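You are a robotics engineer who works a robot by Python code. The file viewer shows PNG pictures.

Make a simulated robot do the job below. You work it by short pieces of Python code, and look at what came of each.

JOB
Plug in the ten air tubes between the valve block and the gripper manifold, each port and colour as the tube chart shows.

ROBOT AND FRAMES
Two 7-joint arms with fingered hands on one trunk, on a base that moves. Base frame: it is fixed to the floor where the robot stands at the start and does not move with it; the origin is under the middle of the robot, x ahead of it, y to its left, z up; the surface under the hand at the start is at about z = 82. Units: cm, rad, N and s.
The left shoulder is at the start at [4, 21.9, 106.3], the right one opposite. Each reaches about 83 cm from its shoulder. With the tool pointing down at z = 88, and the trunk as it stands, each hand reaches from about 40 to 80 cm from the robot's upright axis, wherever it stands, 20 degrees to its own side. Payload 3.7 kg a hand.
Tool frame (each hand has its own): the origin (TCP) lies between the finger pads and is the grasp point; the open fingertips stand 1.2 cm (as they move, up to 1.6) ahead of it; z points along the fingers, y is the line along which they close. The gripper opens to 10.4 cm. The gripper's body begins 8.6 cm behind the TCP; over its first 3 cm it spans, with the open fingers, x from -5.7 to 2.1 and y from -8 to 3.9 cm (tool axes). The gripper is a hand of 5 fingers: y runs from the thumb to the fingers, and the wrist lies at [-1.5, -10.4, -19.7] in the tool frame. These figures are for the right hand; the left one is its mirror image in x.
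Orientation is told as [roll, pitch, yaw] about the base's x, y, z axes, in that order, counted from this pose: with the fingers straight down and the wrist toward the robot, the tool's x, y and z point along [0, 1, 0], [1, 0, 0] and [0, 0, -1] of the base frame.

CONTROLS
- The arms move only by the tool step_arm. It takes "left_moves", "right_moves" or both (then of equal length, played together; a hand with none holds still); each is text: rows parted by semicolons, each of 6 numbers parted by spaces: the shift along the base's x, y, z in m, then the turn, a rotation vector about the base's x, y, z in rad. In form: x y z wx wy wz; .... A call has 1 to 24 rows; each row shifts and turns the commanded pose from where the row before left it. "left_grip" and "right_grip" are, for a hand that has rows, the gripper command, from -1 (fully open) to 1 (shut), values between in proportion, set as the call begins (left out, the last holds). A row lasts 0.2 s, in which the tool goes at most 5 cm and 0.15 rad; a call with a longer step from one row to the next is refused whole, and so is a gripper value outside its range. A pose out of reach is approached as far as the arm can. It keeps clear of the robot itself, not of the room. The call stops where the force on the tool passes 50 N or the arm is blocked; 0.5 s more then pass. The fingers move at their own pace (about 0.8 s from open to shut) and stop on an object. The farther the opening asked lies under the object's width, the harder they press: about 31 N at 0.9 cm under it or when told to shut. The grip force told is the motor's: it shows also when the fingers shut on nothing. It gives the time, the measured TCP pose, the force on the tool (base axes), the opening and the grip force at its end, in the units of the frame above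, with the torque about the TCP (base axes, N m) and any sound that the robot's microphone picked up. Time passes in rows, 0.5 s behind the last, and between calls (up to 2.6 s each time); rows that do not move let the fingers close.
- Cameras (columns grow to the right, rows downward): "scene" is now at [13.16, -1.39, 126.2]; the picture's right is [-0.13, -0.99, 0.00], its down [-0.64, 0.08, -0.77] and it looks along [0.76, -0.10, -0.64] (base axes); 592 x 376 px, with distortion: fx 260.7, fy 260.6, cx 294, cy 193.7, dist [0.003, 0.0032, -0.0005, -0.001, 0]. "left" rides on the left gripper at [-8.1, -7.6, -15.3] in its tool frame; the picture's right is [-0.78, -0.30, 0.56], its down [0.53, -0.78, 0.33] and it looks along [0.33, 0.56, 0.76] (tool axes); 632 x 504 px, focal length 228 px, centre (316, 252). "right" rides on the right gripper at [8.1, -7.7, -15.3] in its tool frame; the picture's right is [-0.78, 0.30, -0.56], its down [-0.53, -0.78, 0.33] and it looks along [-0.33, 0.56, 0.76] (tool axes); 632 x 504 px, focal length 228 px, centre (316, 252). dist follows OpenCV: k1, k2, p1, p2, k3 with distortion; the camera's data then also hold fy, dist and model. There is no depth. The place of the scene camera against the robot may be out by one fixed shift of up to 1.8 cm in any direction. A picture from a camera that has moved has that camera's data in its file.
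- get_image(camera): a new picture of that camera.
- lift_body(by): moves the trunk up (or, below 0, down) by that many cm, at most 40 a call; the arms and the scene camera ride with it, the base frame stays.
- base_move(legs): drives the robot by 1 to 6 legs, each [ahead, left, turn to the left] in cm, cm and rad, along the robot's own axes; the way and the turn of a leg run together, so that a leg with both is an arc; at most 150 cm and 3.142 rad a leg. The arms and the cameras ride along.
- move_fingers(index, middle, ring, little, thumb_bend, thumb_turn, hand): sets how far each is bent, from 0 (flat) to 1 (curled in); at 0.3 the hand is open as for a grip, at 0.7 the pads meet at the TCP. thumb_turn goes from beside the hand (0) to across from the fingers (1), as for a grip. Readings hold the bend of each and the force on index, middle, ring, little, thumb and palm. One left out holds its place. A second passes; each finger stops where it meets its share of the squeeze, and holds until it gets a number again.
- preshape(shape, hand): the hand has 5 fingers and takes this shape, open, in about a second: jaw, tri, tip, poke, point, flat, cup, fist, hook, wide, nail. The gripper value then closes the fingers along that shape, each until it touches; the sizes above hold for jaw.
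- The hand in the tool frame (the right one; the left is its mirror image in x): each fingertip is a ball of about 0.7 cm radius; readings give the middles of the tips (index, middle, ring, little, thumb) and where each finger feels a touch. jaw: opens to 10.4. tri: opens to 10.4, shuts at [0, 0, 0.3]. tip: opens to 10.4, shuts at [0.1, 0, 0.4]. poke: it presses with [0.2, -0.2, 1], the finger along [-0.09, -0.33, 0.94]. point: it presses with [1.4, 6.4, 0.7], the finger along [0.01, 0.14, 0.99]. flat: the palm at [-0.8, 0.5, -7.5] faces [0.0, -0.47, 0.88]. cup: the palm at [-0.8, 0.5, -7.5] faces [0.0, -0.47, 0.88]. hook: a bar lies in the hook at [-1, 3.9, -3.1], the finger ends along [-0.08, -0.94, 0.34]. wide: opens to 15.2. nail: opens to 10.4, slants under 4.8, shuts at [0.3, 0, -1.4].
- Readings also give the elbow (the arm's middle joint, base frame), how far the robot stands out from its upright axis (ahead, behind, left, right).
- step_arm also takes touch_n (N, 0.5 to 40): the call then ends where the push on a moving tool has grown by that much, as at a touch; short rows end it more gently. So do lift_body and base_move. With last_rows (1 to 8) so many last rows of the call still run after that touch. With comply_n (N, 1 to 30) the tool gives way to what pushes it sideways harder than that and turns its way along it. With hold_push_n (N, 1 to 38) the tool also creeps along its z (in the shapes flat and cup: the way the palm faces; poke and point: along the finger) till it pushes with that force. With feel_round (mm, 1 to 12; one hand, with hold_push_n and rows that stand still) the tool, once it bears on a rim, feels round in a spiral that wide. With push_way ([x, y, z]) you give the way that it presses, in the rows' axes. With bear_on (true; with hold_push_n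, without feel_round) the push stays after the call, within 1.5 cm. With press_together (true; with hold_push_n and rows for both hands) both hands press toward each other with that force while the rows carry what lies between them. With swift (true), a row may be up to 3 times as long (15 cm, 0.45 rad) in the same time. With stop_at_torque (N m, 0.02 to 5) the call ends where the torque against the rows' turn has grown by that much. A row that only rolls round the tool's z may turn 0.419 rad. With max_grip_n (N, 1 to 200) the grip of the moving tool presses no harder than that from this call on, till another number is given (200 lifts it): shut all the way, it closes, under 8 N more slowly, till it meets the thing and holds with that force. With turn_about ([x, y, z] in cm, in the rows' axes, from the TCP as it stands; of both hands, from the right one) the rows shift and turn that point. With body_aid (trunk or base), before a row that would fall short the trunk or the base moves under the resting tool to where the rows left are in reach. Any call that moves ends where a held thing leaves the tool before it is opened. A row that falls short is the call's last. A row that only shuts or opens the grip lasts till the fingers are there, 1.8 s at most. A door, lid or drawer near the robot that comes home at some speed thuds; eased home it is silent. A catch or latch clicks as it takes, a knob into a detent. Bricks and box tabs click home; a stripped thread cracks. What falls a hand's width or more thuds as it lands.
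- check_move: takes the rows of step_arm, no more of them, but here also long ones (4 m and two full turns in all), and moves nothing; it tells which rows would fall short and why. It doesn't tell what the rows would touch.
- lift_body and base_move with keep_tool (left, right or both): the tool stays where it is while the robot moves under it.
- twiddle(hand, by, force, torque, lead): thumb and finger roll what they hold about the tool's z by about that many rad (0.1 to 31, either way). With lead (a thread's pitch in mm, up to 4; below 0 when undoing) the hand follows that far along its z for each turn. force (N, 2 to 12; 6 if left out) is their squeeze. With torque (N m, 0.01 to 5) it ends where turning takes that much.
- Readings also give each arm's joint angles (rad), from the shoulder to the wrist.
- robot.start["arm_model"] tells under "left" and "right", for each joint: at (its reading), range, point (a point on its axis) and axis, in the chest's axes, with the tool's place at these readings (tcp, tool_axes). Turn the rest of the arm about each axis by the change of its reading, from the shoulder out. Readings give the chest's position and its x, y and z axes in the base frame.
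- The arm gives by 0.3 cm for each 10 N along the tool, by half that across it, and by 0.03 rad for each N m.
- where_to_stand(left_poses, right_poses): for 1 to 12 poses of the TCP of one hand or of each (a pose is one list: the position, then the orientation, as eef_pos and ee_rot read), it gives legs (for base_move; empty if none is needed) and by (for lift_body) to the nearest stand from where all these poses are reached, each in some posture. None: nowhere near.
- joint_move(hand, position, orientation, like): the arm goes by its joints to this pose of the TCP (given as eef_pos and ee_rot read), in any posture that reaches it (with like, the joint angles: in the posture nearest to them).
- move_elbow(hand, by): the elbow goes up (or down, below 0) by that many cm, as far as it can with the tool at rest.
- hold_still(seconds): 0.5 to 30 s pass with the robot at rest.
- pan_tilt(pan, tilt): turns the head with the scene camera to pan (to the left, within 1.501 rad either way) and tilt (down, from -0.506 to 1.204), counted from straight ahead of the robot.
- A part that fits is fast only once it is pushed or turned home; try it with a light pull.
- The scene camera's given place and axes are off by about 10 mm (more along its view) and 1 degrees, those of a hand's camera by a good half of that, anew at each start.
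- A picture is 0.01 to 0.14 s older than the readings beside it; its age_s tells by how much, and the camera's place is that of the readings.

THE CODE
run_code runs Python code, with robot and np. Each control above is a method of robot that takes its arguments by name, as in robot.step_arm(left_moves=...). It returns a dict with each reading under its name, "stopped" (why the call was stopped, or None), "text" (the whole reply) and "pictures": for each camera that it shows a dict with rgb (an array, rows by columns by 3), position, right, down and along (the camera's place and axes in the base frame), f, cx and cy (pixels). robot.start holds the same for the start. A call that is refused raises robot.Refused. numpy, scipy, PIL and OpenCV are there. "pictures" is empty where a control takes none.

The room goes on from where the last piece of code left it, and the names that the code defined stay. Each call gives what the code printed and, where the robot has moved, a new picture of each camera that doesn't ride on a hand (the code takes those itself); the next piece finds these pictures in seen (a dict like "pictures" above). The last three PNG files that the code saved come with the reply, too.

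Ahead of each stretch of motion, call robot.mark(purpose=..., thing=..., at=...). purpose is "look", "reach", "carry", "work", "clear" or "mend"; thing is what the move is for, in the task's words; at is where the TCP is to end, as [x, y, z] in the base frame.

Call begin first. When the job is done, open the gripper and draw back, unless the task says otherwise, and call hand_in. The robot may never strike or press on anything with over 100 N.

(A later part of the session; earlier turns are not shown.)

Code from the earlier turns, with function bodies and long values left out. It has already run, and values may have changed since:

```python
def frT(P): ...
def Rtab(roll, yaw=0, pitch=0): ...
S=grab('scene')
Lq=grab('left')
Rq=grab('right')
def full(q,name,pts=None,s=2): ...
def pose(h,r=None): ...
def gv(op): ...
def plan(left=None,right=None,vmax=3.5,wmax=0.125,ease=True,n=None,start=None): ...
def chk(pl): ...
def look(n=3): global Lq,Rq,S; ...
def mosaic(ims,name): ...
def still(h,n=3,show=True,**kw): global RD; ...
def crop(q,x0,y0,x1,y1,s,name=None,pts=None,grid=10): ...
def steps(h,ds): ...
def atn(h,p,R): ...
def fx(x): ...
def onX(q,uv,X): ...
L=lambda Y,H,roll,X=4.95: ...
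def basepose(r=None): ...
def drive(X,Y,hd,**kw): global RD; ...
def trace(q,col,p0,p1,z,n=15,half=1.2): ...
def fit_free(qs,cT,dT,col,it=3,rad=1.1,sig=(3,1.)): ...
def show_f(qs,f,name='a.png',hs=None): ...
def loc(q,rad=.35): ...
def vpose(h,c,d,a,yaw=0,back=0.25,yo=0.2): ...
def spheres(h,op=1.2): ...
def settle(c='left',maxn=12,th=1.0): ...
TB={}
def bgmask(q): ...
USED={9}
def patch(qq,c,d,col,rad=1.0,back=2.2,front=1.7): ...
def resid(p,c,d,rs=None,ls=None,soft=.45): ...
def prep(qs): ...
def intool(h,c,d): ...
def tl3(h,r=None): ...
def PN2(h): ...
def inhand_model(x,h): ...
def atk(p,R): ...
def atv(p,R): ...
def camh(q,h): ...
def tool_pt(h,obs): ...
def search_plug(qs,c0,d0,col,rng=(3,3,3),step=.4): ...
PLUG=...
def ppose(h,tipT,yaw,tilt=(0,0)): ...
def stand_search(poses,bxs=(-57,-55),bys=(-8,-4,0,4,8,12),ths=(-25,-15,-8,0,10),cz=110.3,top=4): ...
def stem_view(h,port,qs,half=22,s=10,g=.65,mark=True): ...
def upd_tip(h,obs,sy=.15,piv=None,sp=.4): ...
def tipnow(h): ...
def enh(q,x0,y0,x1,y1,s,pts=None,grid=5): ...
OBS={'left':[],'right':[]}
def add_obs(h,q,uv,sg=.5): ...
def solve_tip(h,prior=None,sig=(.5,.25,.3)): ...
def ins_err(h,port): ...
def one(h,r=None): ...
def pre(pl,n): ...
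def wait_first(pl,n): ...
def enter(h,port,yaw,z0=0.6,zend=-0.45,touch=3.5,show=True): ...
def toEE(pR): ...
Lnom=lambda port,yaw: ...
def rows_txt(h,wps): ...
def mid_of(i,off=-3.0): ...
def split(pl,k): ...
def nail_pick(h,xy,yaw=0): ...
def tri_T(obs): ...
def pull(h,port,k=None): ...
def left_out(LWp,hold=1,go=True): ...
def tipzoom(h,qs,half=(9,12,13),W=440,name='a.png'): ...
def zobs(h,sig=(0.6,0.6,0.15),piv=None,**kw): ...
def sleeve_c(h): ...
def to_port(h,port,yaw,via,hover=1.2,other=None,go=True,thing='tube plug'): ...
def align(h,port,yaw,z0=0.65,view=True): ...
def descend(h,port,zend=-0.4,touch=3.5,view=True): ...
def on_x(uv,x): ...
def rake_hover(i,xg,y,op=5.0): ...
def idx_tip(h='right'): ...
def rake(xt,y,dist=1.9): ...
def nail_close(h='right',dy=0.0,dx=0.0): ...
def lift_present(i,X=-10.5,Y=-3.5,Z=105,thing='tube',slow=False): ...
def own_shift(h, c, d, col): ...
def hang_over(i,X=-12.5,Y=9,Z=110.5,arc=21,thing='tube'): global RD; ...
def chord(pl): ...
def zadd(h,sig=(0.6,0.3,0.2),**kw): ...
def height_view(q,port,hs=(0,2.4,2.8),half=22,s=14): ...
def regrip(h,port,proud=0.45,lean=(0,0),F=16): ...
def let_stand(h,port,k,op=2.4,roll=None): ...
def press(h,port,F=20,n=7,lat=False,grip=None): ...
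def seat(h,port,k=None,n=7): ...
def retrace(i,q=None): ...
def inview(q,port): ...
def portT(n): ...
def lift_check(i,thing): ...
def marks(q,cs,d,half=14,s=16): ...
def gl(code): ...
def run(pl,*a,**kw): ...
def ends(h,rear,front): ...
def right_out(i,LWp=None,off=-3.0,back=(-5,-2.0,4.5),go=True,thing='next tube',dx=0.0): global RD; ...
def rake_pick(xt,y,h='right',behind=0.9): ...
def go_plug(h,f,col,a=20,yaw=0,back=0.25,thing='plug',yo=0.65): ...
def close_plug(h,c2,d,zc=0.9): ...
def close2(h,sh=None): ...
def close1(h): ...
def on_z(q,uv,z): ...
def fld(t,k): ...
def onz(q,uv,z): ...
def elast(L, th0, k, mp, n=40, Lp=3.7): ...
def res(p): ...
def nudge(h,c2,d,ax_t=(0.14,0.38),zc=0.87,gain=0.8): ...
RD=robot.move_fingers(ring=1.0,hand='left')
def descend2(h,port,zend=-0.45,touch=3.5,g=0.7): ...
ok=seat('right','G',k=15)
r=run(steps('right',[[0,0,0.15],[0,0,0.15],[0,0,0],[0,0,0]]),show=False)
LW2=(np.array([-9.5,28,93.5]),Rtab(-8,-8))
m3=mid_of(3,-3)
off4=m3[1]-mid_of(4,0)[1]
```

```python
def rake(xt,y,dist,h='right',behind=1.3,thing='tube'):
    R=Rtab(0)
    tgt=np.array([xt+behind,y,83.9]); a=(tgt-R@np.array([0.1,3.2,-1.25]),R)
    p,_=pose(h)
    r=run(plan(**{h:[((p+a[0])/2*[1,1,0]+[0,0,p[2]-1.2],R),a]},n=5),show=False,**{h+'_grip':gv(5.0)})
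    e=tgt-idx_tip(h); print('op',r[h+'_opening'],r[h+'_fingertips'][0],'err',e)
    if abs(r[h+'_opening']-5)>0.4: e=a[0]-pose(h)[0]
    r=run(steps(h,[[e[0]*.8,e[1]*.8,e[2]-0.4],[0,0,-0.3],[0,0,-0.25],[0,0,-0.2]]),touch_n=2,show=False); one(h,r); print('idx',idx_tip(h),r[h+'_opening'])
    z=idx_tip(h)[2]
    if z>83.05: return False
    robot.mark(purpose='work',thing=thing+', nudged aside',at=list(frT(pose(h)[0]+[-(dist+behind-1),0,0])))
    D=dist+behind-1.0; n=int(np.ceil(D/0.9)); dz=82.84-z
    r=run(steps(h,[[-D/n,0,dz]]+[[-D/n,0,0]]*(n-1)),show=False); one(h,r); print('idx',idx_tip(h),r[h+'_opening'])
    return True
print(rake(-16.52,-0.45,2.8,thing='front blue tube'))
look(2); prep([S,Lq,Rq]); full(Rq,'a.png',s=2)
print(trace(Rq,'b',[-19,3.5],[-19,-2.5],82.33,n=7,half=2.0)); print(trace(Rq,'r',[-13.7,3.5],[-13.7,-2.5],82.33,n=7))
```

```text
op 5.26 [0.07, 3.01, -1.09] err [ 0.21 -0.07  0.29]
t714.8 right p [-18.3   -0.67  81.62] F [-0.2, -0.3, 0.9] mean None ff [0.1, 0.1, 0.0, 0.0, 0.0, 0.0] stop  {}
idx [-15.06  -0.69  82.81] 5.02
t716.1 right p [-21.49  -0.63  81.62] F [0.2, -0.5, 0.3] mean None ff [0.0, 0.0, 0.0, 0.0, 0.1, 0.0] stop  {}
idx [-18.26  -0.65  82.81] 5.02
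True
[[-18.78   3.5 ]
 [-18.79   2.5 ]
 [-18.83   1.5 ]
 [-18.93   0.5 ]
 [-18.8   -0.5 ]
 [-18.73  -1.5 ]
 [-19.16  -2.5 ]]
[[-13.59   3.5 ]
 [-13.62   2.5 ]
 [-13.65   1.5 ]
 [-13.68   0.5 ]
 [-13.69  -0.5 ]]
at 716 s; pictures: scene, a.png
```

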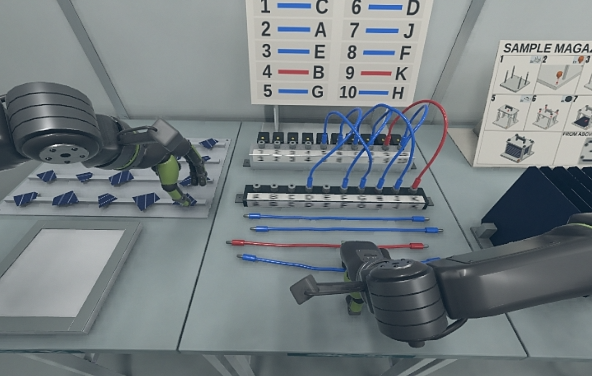

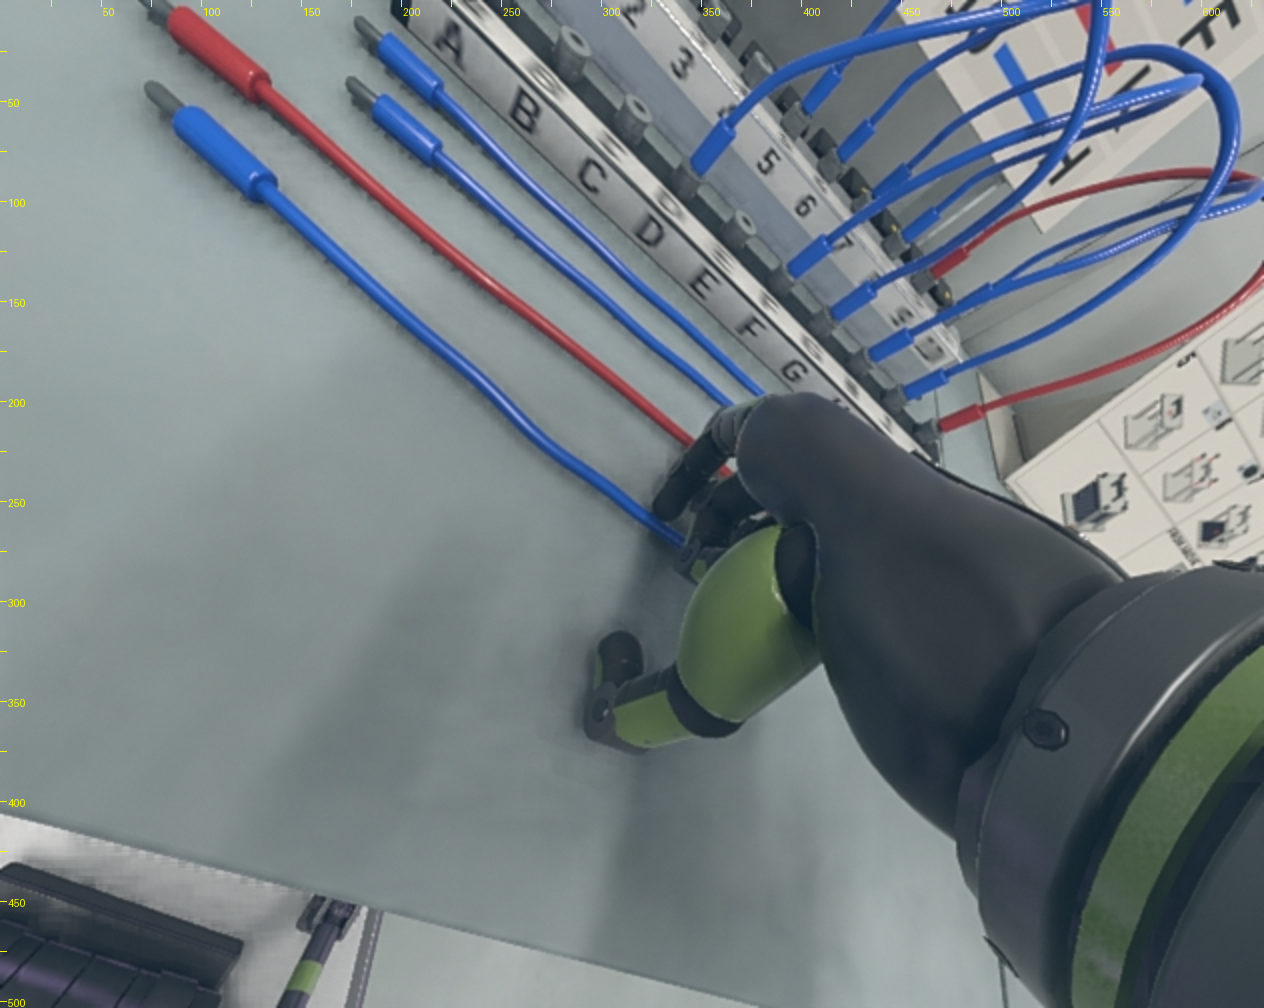

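```python
def nail_pick2(h,xy,via,yaw=0,n=6):
    R=Rtab(0,yaw)
    a=atn(h,[xy[0],xy[1],83.8],R)
    pl=plan(**{h:[(v,R) for v in via]+[a]},n=n)
    r=run(pl,show=False,**{h+'_grip':gv(1.6)})
    p,_=pose(h); e=a[0]-p; print('err',e,'op',r[h+'_opening'])
    pl=steps(h,[[e[0]*.8,e[1]*.8,e[2]-0.3],[0,0,-0.35],[0,0,-0.35],[0,0,-0.3],[0,0,-0.2]])
    r=run(pl,show=False,touch_n=2); one(h,r)
    if pose(h)[0][2]>81.6: print('riding?'); return r
    r=still(h,4,show=False,max_grip_n=7,hold_push_n=2,push_way=[0,0,-1],**{h+'_grip':1}); one(h,r); print(tl3(h),r[h+'_opening'])
    return r
p,R=pose('right')
robot.mark(purpose='reach',thing='red tube',at=list(frT(atn('right',[-13.69,-0.45,82.75],Rtab(0))[0])))
r=nail_pick2('right',[-13.69,-0.45],[p+[0.5,0,1.5],np.array([-16.5,-0.7,83.5])])
look(2); crop(Rq,270,240,380,350,6,'a.png')
```

```text
err [ 0.12 -0.01 -0.13] op 1.57
t719.3 right p [-13.56  -0.74  81.31] F [0.9, 0.7, 0.1] mean None ff [0.5, 0.0, 0.1, 0.0, 0.1, 0.0] stop stopped in row 5 (right hand): the force on the tool changed {}
t721.8 right p [-13.61  -0.71  81.34] F [-0.1, -2.1, 2.1] mean [0.17, -0.05, 2.29] ff [3.1, 0.0, 0.0, 0.0, 0.0, 0.0] stop  {}
t721.8 gf 7.4 ff [3.1, 0.0, 0.0, 0.0, 0.0, 0.0] tips [[0.55, 0.25, -1.4], [-0.9, -0.36, -5.72], [0.3, -1.28, -1.61]] touch [[0.78, 0.69, -0.72]] 0.0
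at 722 s; pictures: scene, a.png
```

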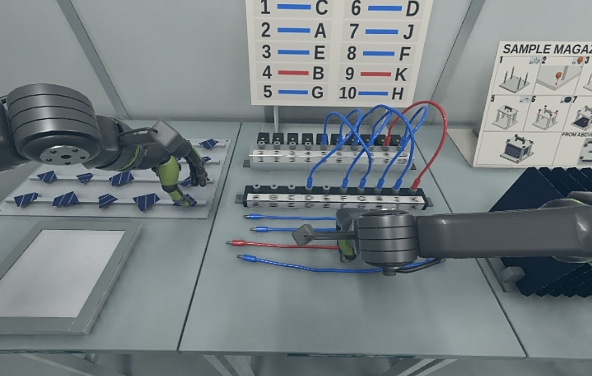

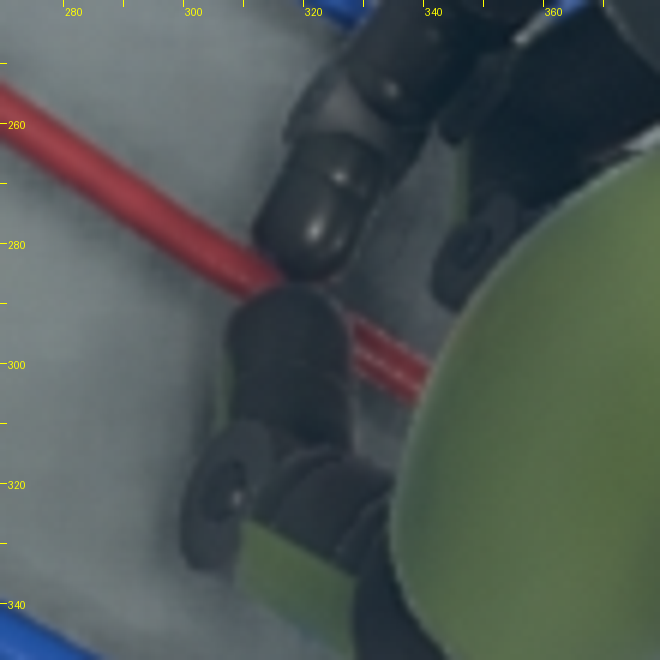

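```python
ok=lift_check(3,'red tube')
if ok:
    f=lift_present(3,X=-11,Y=3.5,thing='red tube')
    mosaic([marks(S,[f[0]],f[1],14,16),marks(Lq,[f[0]],f[1],22,10),marks(Rq,[f[0]],f[1],22,10)],'b.png')
```

```text
tube beside the nails: 0.78 0.33
rows 9 [((4.3, 'tip2', 0), ('r', 'table')), ((5.7, 'elbow', 0), ('r', 'stack')), ((7.4, 'ipip', 0), ('r', 'man'))] LR (11.2, 'cam/cam', 4) {'left': array([0.  , 0.31]), 'right': array([0.  , 0.35])}
t726.2 right p [-11.21   3.45 103.55] F [-0.3, -0.6, -0.9] mean [-0.12, -0.31, -0.27] ff [0.0, 0.0, 0.1, 0.0, 0.0, 0.0] stop  {}
(array([-13.01,  18.65,  91.85]), np.float64(5.857812082115288))
(array([-12.83,  18.5 ,  91.77]), array([-0.05,  0.53, -0.85]), 0.05414500446383284)
at 730 s; pictures: scene, c.png, a.png, b.png
```

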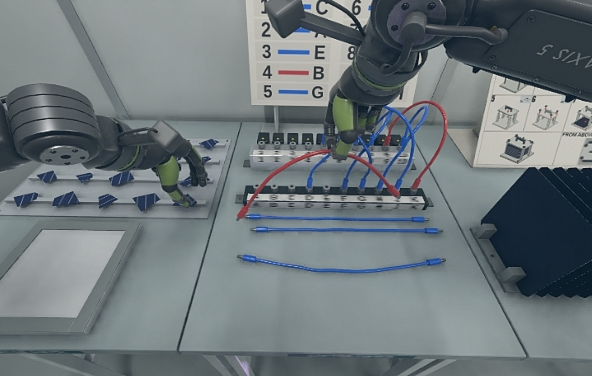

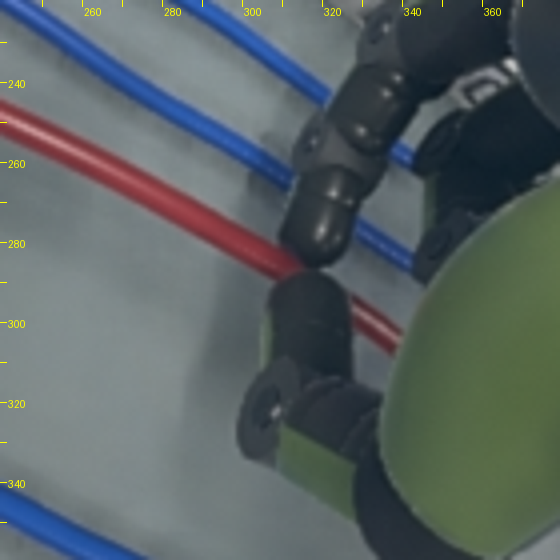

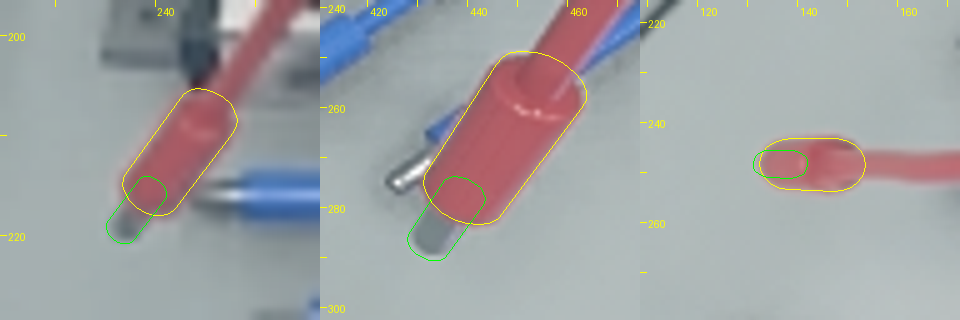

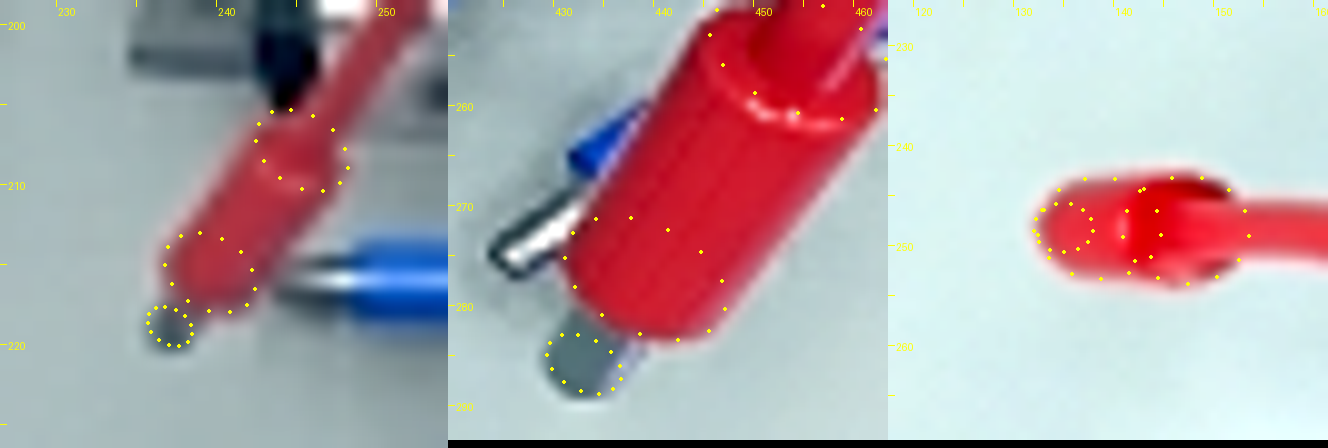

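```python
f=(f[0]+f[1]*0.08,f[1],0)
c2,d2=go_plug('left',f,'r',a=20,yaw=-5,back=0.5,thing='left plug of the red tube',yo=0.45)
```

```text
[-13.23  18.15  92.48] [11.89  4.73 -2.07]
rows 6 [((2.9, 'cam/tip2', 6), 'LR'), ((7.8, 'mdip', 0), ('l', 'solar')), ((9.0, 'itip', 0), ('l', 'table'))] LR (2.9, 'cam/tip2', 6) {'left': array([0.  , 0.25]), 'right': array([0.  , 0.54])}
t732.2 left p [-13.14  18.07  92.43] F [-0.1, 0.3, -0.5] mean None ff [0.0, 0.0, 0.1, 0.1, 0.0, 0.0] stop  {}
own cam shift px 1.0 -0.6 score 0.93 tool [-0.09  0.02  0.03]
centre [0.25 0.37 0.82] dir [ 0.34 -0.    0.94]; axis at z=.35: [0.08 0.37], -0.50 from centre; a=20.1
at 732 s; pictures: scene, a.png
```

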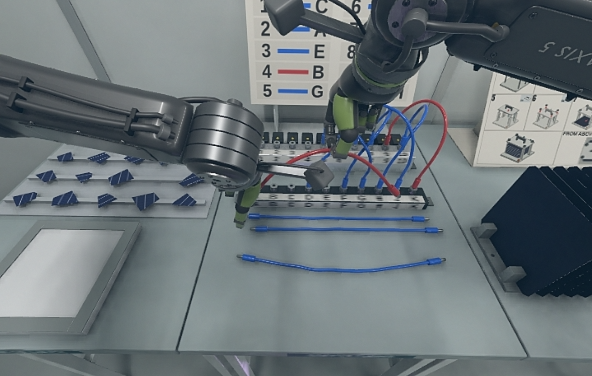

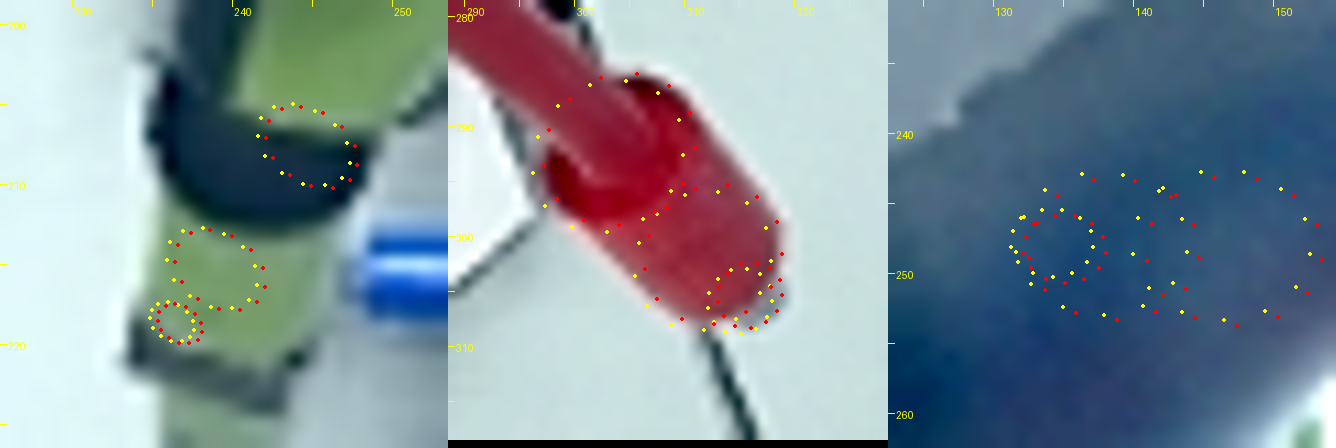

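```python
def close3(h):
    global RD
    sg=1 if h=='left' else -1
    r=still(h,4,show=False,max_grip_n=12,**{h+'_grip':gv(0.1)}); print(tl3(h))
    ff=r[h+'_finger forces']
    if min(ff[0],ff[1],ff[4])>2:
        RD=robot.move_fingers(ring=1.0,hand=h); print(tl3(h))
    PLUG[h]={'tip':np.array([sg*0.5,-0.1,3.3]),'d':np.array([sg*0.15,-0.1,1.]),'piv':np.array([0,0.3,0.4])}
    PLUG[h]['piv']=sleeve_c(h); OBS[h]=[]; print('sleeve at',PLUG[h]['piv'])
    look(3); prep([S,Lq,Rq]); tipzoom(h,[S,Rq,Lq] if h=='left' else [S,Lq,Rq],half=(9,14,22))
close3('left')
```

```text
t734.5 gf 11.9 ff [2.9, 7.7, 0.0, 0.1, 9.8, 0.1] tips [[-0.92, -0.04, 0.29], [1.01, 0.77, 0.39], [-0.13, -0.85, 0.27]] touch [[-0.47, 0.19, -0.22], [0.64, 0.48, 0.59], [0.08, -0.41, 0.19]]
t735.4 gf 9.2 ff [1.7, 7.0, 0.0, 0.0, 8.9, 0.0] tips [[-0.84, -0.05, 0.27], [1.01, 0.77, 0.39], [-0.11, -0.8, 0.18]] touch [[-0.5, 0.22, -0.17], [0.6, 0.65, 0.68], [0.02, -0.32, 0.17]]
sleeve at [0.1  0.27 0.23]
scene x0,y0 230 213 s 24 offX 0 pred [239.1 222.3] -> picture [230. 235.]
right x0,y0 123 241 s 15 offX 432 pred [137.  254.9] -> picture [650. 217.]
left x0,y0 302 286 s 10 offX 852 pred [324.2 307.9] -> picture [1079.  224.]
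at 736 s; pictures: scene, a.png
```

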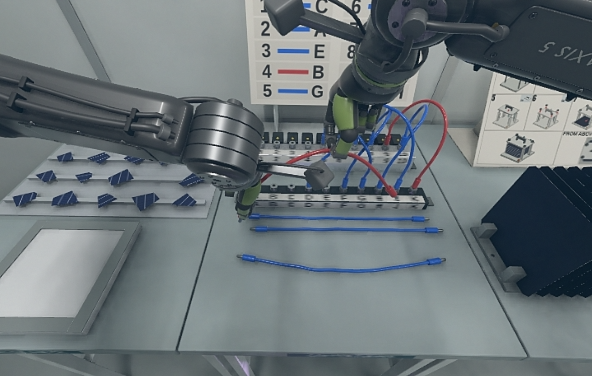

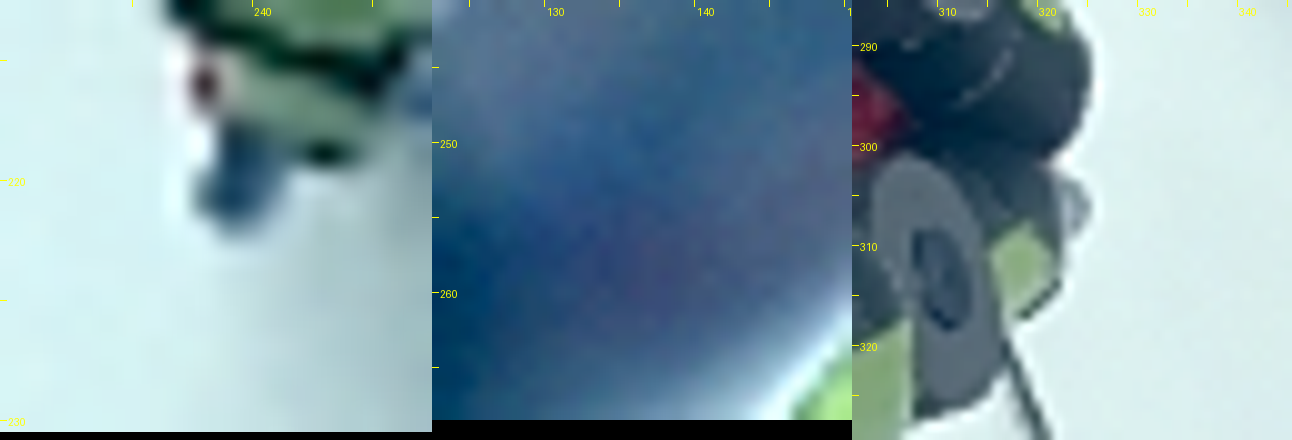

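```python
zobs('left',sig=(0.6,0.6,0.3),scene=(238,197,0.4),left=(1058,205,0.4)); print(PLUG['left'])
f=hang_over(3,X=-13.5,Y=16,arc=21,thing='red tube')
mosaic([marks(S,[f[0]],f[1],14,16),marks(Rq,[f[0]],f[1],22,10),marks(Lq,[f[0]],f[1],16,14)],'c.png')
```

```text
left tip [ 0.51 -0.03  2.96] sd [0.06 0.07 0.13] d [ 0.15 -0.11  0.98] res [-0.4  0.2  0.1 -0.2  0.   0.1 -1.1] | world [-13.35  19.17  89.66]
{'tip': array([ 0.51, -0.03,  2.96]), 'd': array([ 0.15, -0.11,  0.98]), 'piv': array([0.1 , 0.27, 0.23])}
rows 8 [((4.0, 'cam/tip2', 0), 'LR'), ((9.0, 'itip', 0), ('l', 'table'))] LR (4.0, 'cam/tip2', 0) {'left': array([0. , 0.3]), 'right': array([0.  , 0.32])}
t737.6 gf 9.6 ff [4.9, 7.4, 0.0, 0.0, 8.1, 0.1] tips [[-0.84, -0.05, 0.27], [1.06, 0.94, 0.42], [-0.2, -0.57, 0.08]] touch [[-0.59, 0.19, -0.16], [0.58, 0.62, 0.7], [-0.09, -0.1, 0.08]]
rows 8 [((8.0, 'fa3', 8), ('r', 'stack')), ((8.7, 'cam/cam', 0), 'LR')] LR (8.7, 'cam/cam', 0) {'left': array([0.  , 0.44]), 'right': array([0.  , 0.31])}
t742.5 gf 6.8 ff [0.1, 4.9, 0.1, 0.0, 7.9, 0.0] tips [[-0.84, -0.05, 0.27], [1.05, 0.83, 0.5], [-0.29, -0.49, 0.14]] touch [[0.57, 0.63, 0.28], [-0.25, -0.1, 0.1]]
(array([-12.3,   1. ,  87.9]), np.float64(4.776099869347822))
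(array([-12.34,   1.26,  89.15]), array([ 0.04, -0.15, -0.99]), 0.06226407615993931)
scene x0,y0 225 128 s 15 offX 0 pred [239.1 142.3] -> picture [219. 222.]
left x0,y0 304 290 s 12 offX 420 pred [321.7 307.9] -> picture [638. 221.]
at 743 s; pictures: scene, a.png, b.png, c.png
```

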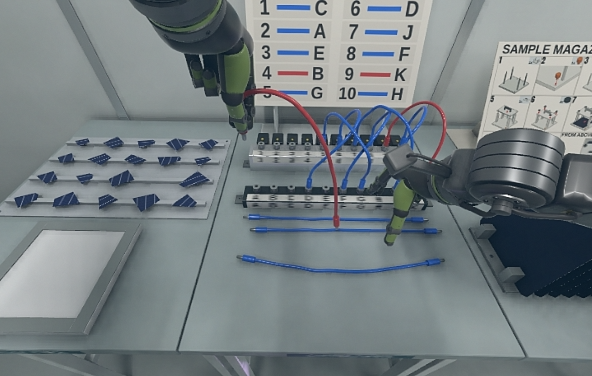

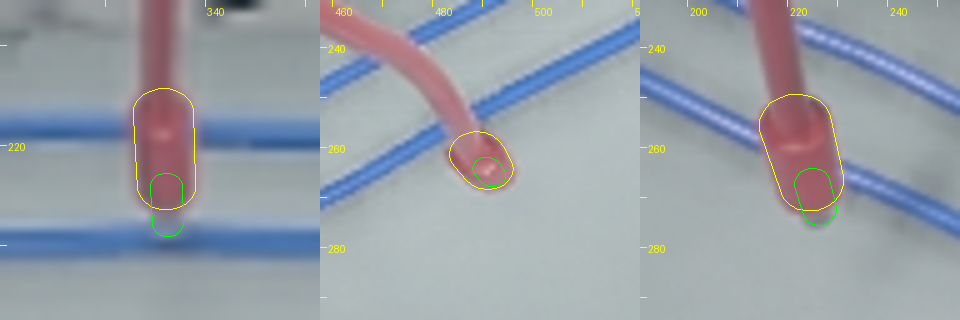

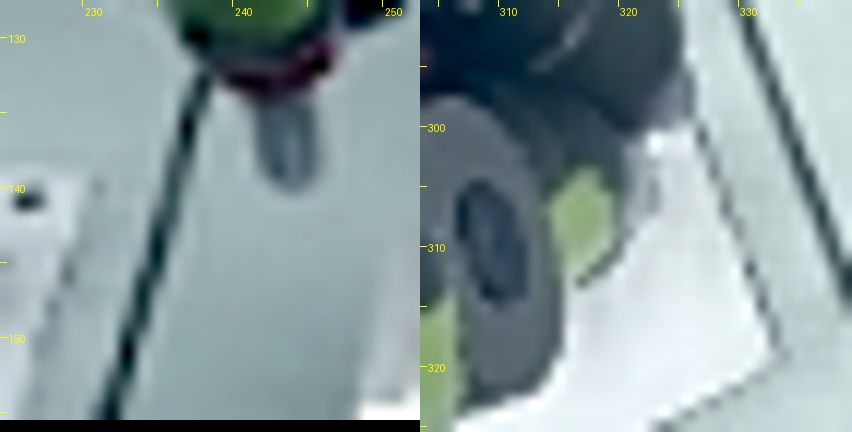

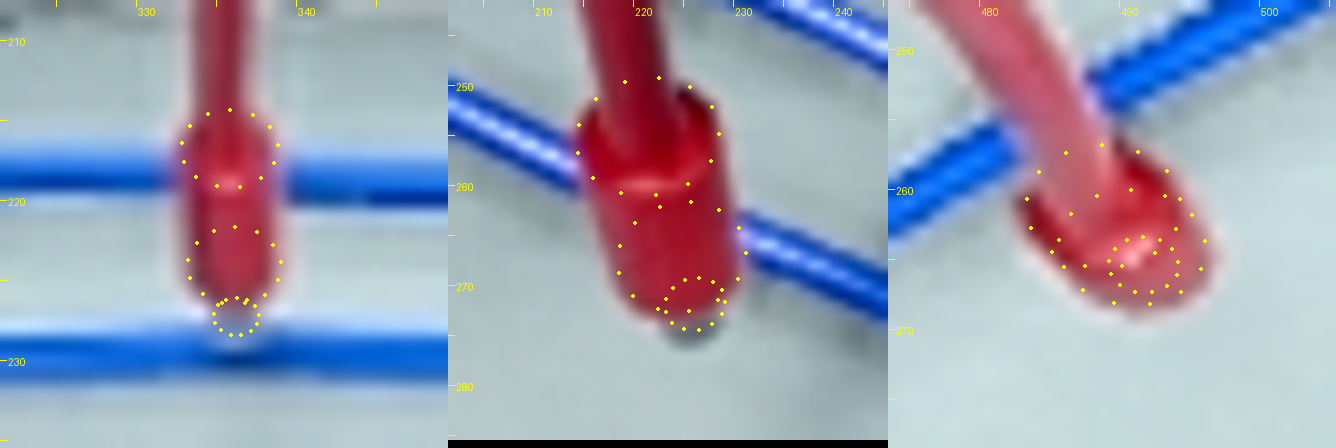

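```python
zobs('left',sig=(0.6,0.6,0.3),scene=(292,165,0.4),left=(622,192,0.5)); print(PLUG['left'])
d_=np.array([0.0,-0.15,-0.99]); d_/=np.linalg.norm(d_)
f=(f[0]+d_*0.12+[-0.03,0,0],d_,0)
c2,d2=go_plug('right',f,'r',a=20,yaw=-3,back=0.55,thing='right plug of the red tube',yo=0.45); print(tl3('left'))
```

```text
left tip [-0.08 -0.07  2.26] sd [0.05 0.06 0.08] d [-0.09 -0.16  0.98] res [-3.  -0.9  2.6 -0.8 -1.  -0.1 -2.3] | world [-13.62  16.06 108.1 ]
{'tip': array([-0.08, -0.07,  2.26]), 'd': array([-0.09, -0.16,  0.98]), 'piv': array([0.1 , 0.27, 0.23])}
[-12.83   1.36  89.93] [11.4  -0.44 -2.93]
rows 5 [((5.5, 'fa3', 3), ('r', 'stack')), ((5.9, 'mdip', 3), ('r', 'table')), ((7.6, 'mdip', 3), ('r', 'man'))] LR (7.8, 'ttip/cam', 5) {'left': array([0.  , 0.44]), 'right': array([0. , 0.3])}
t744.3 right p [-12.79   1.55  90.05] F [-0.3, 0.2, 0.1] mean None ff [0.0, 0.0, 0.0, 0.0, 0.0, 0.0] stop  {}
own cam shift px 0.6 -0.6 score 1.00 tool [-0.03  0.07 -0.01]
centre [-0.51  0.49  0.94] dir [-0.34 -0.    0.94]; axis at z=.35: [-0.29  0.5 ], -0.63 from centre; a=20.0
t744.3 gf 6.4 ff [0.0, 4.9, 0.1, 0.0, 7.9, 0.1] tips [[-0.84, -0.05, 0.27], [1.05, 0.83, 0.5], [-0.29, -0.49, 0.14]] touch [[0.63, 0.67, 0.45], [-0.22, -0.09, 0.08]]
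at 744 s; pictures: scene, a.png
```

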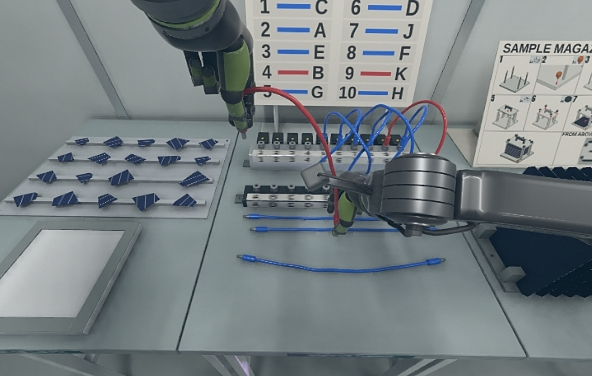

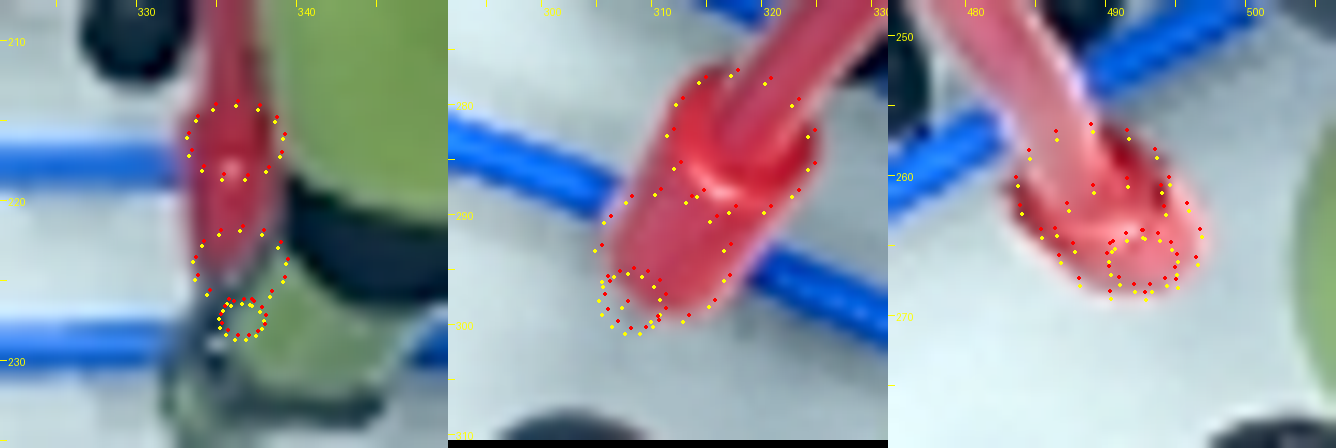

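```python
nudge('right',c2,d2,gain=1.0)
close3('right'); print(tl3('left'))
```

```text
shift [-0.18  0.12  0.07]
centre [-0.32  0.43  0.89] dir [-0.34 -0.    0.94]; axis at z=.35: [-0.12  0.43], -0.58 from centre; a=20.0
t748.0 gf 8.4 ff [6.4, 4.9, 0.1, 0.0, 9.3, 0.0] tips [[0.92, 0.35, 0.36], [-0.91, 0.23, 0.28], [0.09, -1.3, 0.19]] touch [[0.63, -0.02, 0.27], [-0.65, -0.03, 0.72], [-0.01, -0.79, 0.3]]
t749.2 gf 9.0 ff [5.9, 5.4, 0.0, 0.0, 7.0, 0.0] tips [[0.92, 0.35, 0.36], [-0.89, 0.27, 0.26], [0.01, -1.47, 0.21]] touch [[0.66, -0.03, 0.32], [-0.49, -0.02, 0.68], [0.06, -0.74, 0.32]]
sleeve at [ 0.08 -0.17  0.44]
scene x0,y0 324 221 s 24 offX 0 pred [333.4 229.8] -> picture [238. 222.]
left x0,y0 476 258 s 15 offX 432 pred [490.1 271.5] -> picture [651. 211.]
right x0,y0 276 278 s 10 offX 852 pred [298.2 299.8] -> picture [1079.  223.]
t749.2 gf 6.7 ff [0.1, 4.9, 0.1, 0.0, 7.9, 0.1] tips [[-0.84, -0.05, 0.27], [1.05, 0.83, 0.5], [-0.29, -0.49, 0.14]] touch [[0.58, 0.73, 0.43], [-0.25, -0.1, 0.05]]
at 753 s; pictures: scene, a.png
```

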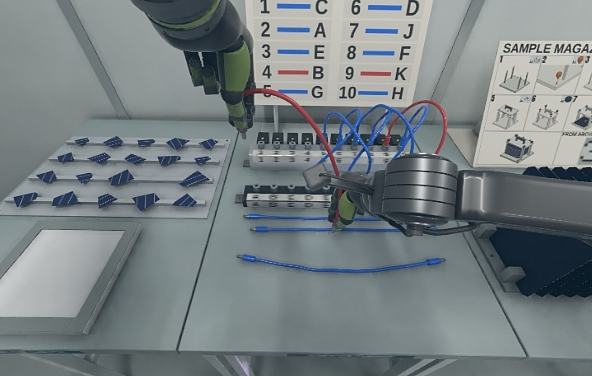

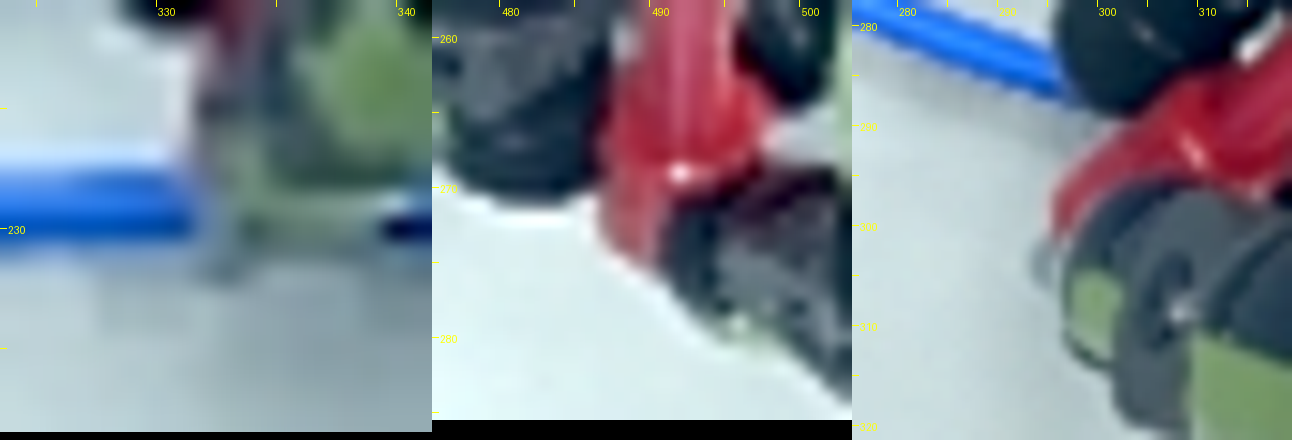

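```python
zobs('right',sig=(0.6,0.6,0.2),scene=(222,248,0.5),right=(1062,262,0.5)); print(PLUG['right'])
mosaic([enh(S,225,75,275,150,7),enh(Lq,270,260,340,335,7)],'b.png')
tipzoom('left',[S,Lq],half=(14,14,18))
```

```text
right tip [-0.5  -0.42  3.23] sd [0.08 0.09 0.17] d [-0.21 -0.09  0.97] res [ 1.8  0.2 -0.8 -0.5 -0.  -0.5 -0.4] | world [-13.12   1.54  86.71]
{'tip': array([-0.5 , -0.42,  3.23]), 'd': array([-0.21, -0.09,  0.97]), 'piv': array([ 0.08, -0.17,  0.44])}
scene x0,y0 229 123 s 15 offX 0 pred [242.6 136.9] -> picture [211. 215.]
left x0,y0 305 286 s 12 offX 420 pred [322.7 304.1] -> picture [638. 224.]
at 753 s; pictures: b.png, a.png
```

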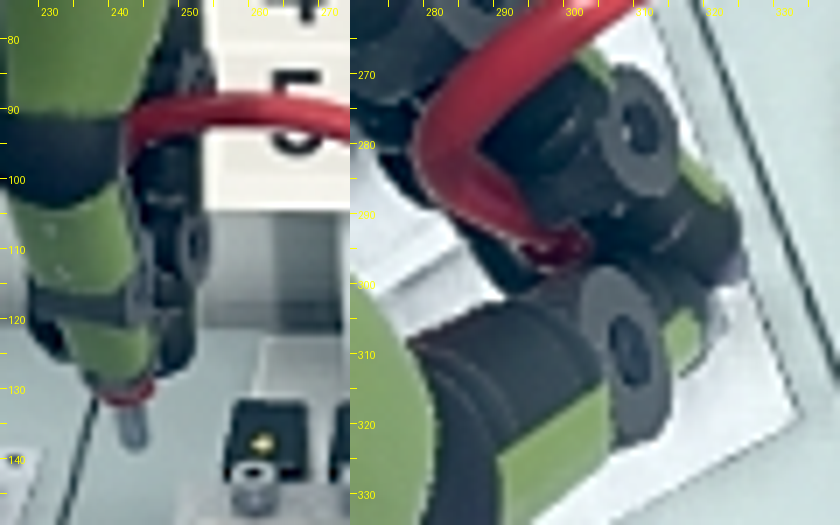

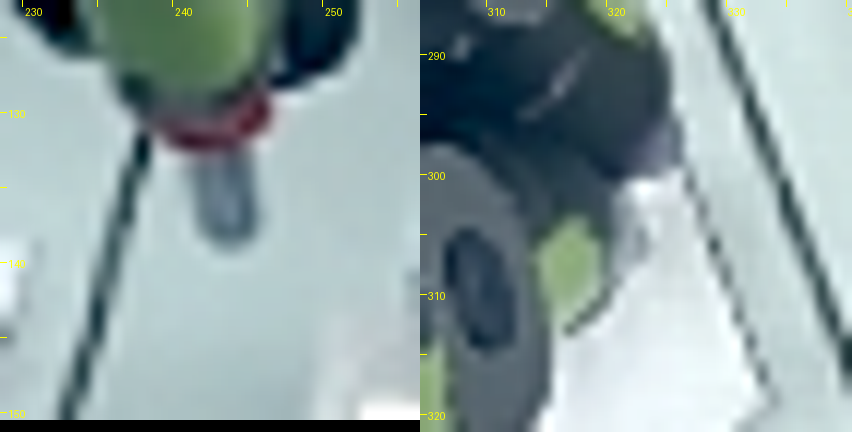

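```python
zobs('left',sig=(0.6,0.6,0.5),piv=np.array([0.17,0.3,0.25]),scene=(228,215,0.3),left=(615,235,0.5)); print(PLUG['left'])
RWP=(np.array([-8.5,3.5,91.8]),Rtab(10,-5))
via=[(np.array([-4,17,103.]),Rtab(-2,-14)),(np.array([6,12.5,98.5]),Rtab(-2,-26)),ppose('left',portT(4)+[-0.8,1.0,4.5],-30)]
oth=[(np.array([-11,2,92.]),Rtab(11,-4)),RWP]
pl=to_port('left',4,-30,via,hover=1.3,other=oth,go=False); print(chord(pl),chk(pl))
for a,b in zip(pl['left'],pl['right']): print(a[0],b[0])
```

```text
left tip [-0.16 -0.1   2.18] sd [0.04 0.06 0.07] d [-0.16 -0.2   0.97] res [-2.  -1.1  2.5 -0.5 -0.1 -0.  -0.1] | world [-13.63  16.02 108.16]
{'tip': array([-0.16, -0.1 ,  2.18]), 'd': array([-0.16, -0.2 ,  0.97]), 'piv': array([0.17, 0.3 , 0.25])}
pose [12.61  6.   91.81] [  9.64 -11.44 -30.97]
rows 12 [((2.0, 'ttip', 12), ('l', 'vports')), ((2.1, 'cam/palm', 12), 'LR'), ((3.2, 'itip', 12), ('l', 'sol'))] LR (2.1, 'cam/palm', 12) {'left': array([0.  , 0.44]), 'right': array([0.  , 0.34])}
[26. 25. 23. 22. 21. 21. 21. 21. 21. 21. 21. 21. 20.] (12, 'every row is in reach')
[-13.53  16.17 110.35] [-12.74   1.38  89.98]
[-12.27  16.46 109.18] [-12.62   1.4   90.23]
[-10.05  16.8  107.25] [-12.41   1.46  90.64]
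[ -7.3   16.97 105.13] [-12.13   1.54  91.11]
[ -4.38  17.   103.22] [-11.8    1.66  91.54]
[ -1.33  16.51 101.66] [-11.41   1.83  91.88]
[  1.64  15.18 100.42] [-10.92   2.04  92.  ]
[ 4.45 13.5  99.25] [-10.42   2.28  92.  ]
[ 7.12 11.68 97.96] [-9.95  2.56 91.98]
[ 9.56  9.44 96.88] [-9.48  2.85 91.95]
[11.61  7.23 95.34] [-9.02  3.15 91.89]
[12.41  6.29 93.16] [-8.68  3.38 91.84]
[12.61  6.   91.81] [-8.5  3.5 91.8]
at 756 s; pictures: scene
```

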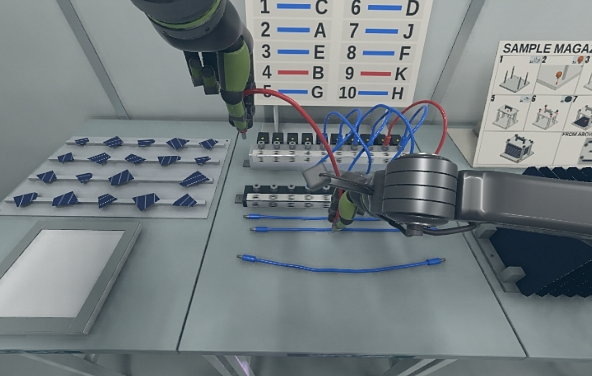

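```python
for yaw in (-30,-22):
  for RWP in [(np.array([-10,3.5,91.]),Rtab(14,-5,-5)),(np.array([-10,1.5,91.]),Rtab(14,-5,-8)),(np.array([-10,5,90.5]),Rtab(10,-5,-8))]:
    via=[(np.array([-4,17,103.]),Rtab(-2,-12)),(np.array([6,12.5,98.5]),Rtab(0,yaw+3)),ppose('left',portT(4)+[-0.8,1.0,4.5],yaw)]
    pl=to_port('left',4,yaw,via,hover=1.3,other=[RWP],go=False); print(yaw,RWP[0],chord(pl)[-3:])
```

```text
pose [12.61  6.   91.81] [  9.64 -11.44 -30.97]
rows 12 [((2.0, 'ttip', 12), ('l', 'vports')), ((3.2, 'itip', 12), ('l', 'sol')), ((3.4, 'ttip', 12), ('l', 'valve'))] LR (4.1, 'cam/imcp', 12) {'left': array([0.  , 0.44]), 'right': array([0.  , 0.34])}
-30 [-10.    3.5  91. ] [22. 22. 22.]
pose [12.61  6.   91.81] [  9.64 -11.44 -30.97]
rows 12 [((2.0, 'ttip', 12), ('l', 'vports')), ((3.2, 'itip', 12), ('l', 'sol')), ((3.4, 'ttip', 12), ('l', 'valve'))] LR (4.5, 'cam/imcp', 12) {'left': array([0.  , 0.44]), 'right': array([0.  , 0.34])}
-30 [-10.    1.5  91. ] [23. 23. 23.]
pose [12.61  6.   91.81] [  9.64 -11.44 -30.97]
rows 12 [((2.0, 'ttip', 12), ('l', 'vports')), ((3.2, 'itip', 12), ('l', 'sol')), ((3.4, 'ttip', 12), ('l', 'valve'))] LR (5.0, 'cam/imcp', 12) {'left': array([0.  , 0.44]), 'right': array([0.  , 0.34])}
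-30 [-10.    5.   90.5] [22. 22. 22.]
pose [12.62  5.94 91.81] [  9.64 -11.44 -22.97]
rows 12 [((2.1, 'ttip', 12), ('l', 'vports')), ((3.2, 'itip', 12), ('l', 'sol')), ((3.4, 'ttip', 12), ('l', 'valve'))] LR (5.0, 'cam/imcp', 12) {'left': array([0.  , 0.44]), 'right': array([0.  , 0.34])}
-22 [-10.    3.5  91. ] [22. 22. 22.]
pose [12.62  5.94 91.81] [  9.64 -11.44 -22.97]
rows 12 [((2.1, 'ttip', 12), ('l', 'vports')), ((3.2, 'itip', 12), ('l', 'sol')), ((3.4, 'ttip', 12), ('l', 'valve'))] LR (5.0, 'cam/imcp', 12) {'left': array([0.  , 0.44]), 'right': array([0.  , 0.34])}
-22 [-10.    1.5  91. ] [23. 23. 23.]
pose [12.62  5.94 91.81] [  9.64 -11.44 -22.97]
rows 12 [((2.1, 'ttip', 12), ('l', 'vports')), ((3.2, 'itip', 12), ('l', 'sol')), ((3.4, 'ttip', 12), ('l', 'valve'))] LR (6.1, 'cam/rmcp', 12) {'left': array([0.  , 0.44]), 'right': array([0.  , 0.34])}
-22 [-10.    5.   90.5] [22. 22. 22.]
at 763 s; pictures: scene
```

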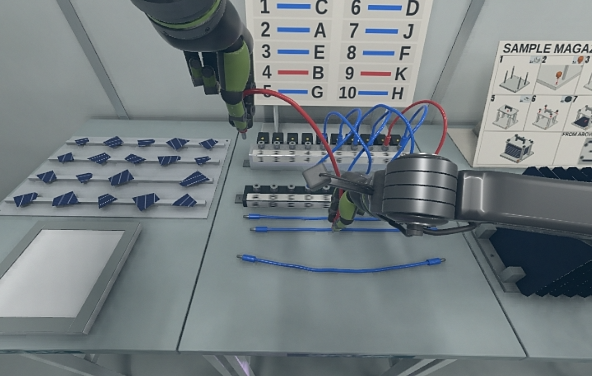

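```python
RWP=(np.array([-10,5,90.5]),Rtab(10,-5,-8)); yaw=-28
via=[(np.array([-4,17,103.]),Rtab(-2,-12)),(np.array([6,12.5,98.5]),Rtab(0,yaw+3)),ppose('left',portT(4)+[-0.8,1.0,4.5],yaw)]
r=to_port('left',4,yaw,via,hover=1.4,other=[RWP],thing='red tube plug')
tipzoom('left',[S,Rq,Lq],half=(12,18,18)); full(S,'b.png',s=2)
```

```text
pose [12.62  5.98 91.91] [  9.64 -11.44 -28.97]
rows 12 [((2.2, 'ttip', 12), ('l', 'vports')), ((3.3, 'itip', 12), ('l', 'sol')), ((3.5, 'ttip', 12), ('l', 'valve'))] LR (5.4, 'cam/imcp', 12) {'left': array([0.  , 0.44]), 'right': array([0.  , 0.34])}
t768.8 left p [12.57  5.89 92.1 ] F [-0.8, 0.2, 0.0] mean None ff [0.0, 6.1, 0.1, 0.1, 6.5, 0.0] stop  {}
t768.8 gf 6.0 ff [0.0, 6.1, 0.1, 0.1, 6.5, 0.0] tips [[-0.74, -0.14, 0.37], [1.05, 0.95, 0.54], [-0.08, -0.41, 0.09]] touch [[0.58, 0.77, 0.37], [-0.16, 0.01, 0.08]]
t768.8 gf 6.8 ff [2.0, 4.8, 0.1, 0.1, 6.4, 0.0] tips [[0.84, 0.05, 0.28], [-0.89, 0.27, 0.26], [0.12, -1.38, 0.3]] touch [[0.54, 0.11, 0.28], [-0.31, 0.01, 0.59], [0.12, -0.83, 0.34]]
err [-0.03 -0.1   1.59]
scene x0,y0 299 129 s 24 offX 0 pred [308.1 138.4] -> picture [231. 239.]
right x0,y0 321 142 s 18 offX 432 pred [333.4 154.3] -> picture [665. 231.]
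left x0,y0 310 291 s 16 offX 864 pred [323.3 303.7] -> picture [1085.  211.]
scene x0,y0 296 126 s 18 offX 0 pred [308.1 138.4] -> picture [227. 233.]
right x0,y0 315 136 s 12 offX 432 pred [333.4 154.3] -> picture [659. 226.]
left x0,y0 305 286 s 12 offX 864 pred [323.3 303.7] -> picture [1090.  218.]
at 769 s; pictures: scene, a.png, b.png
```

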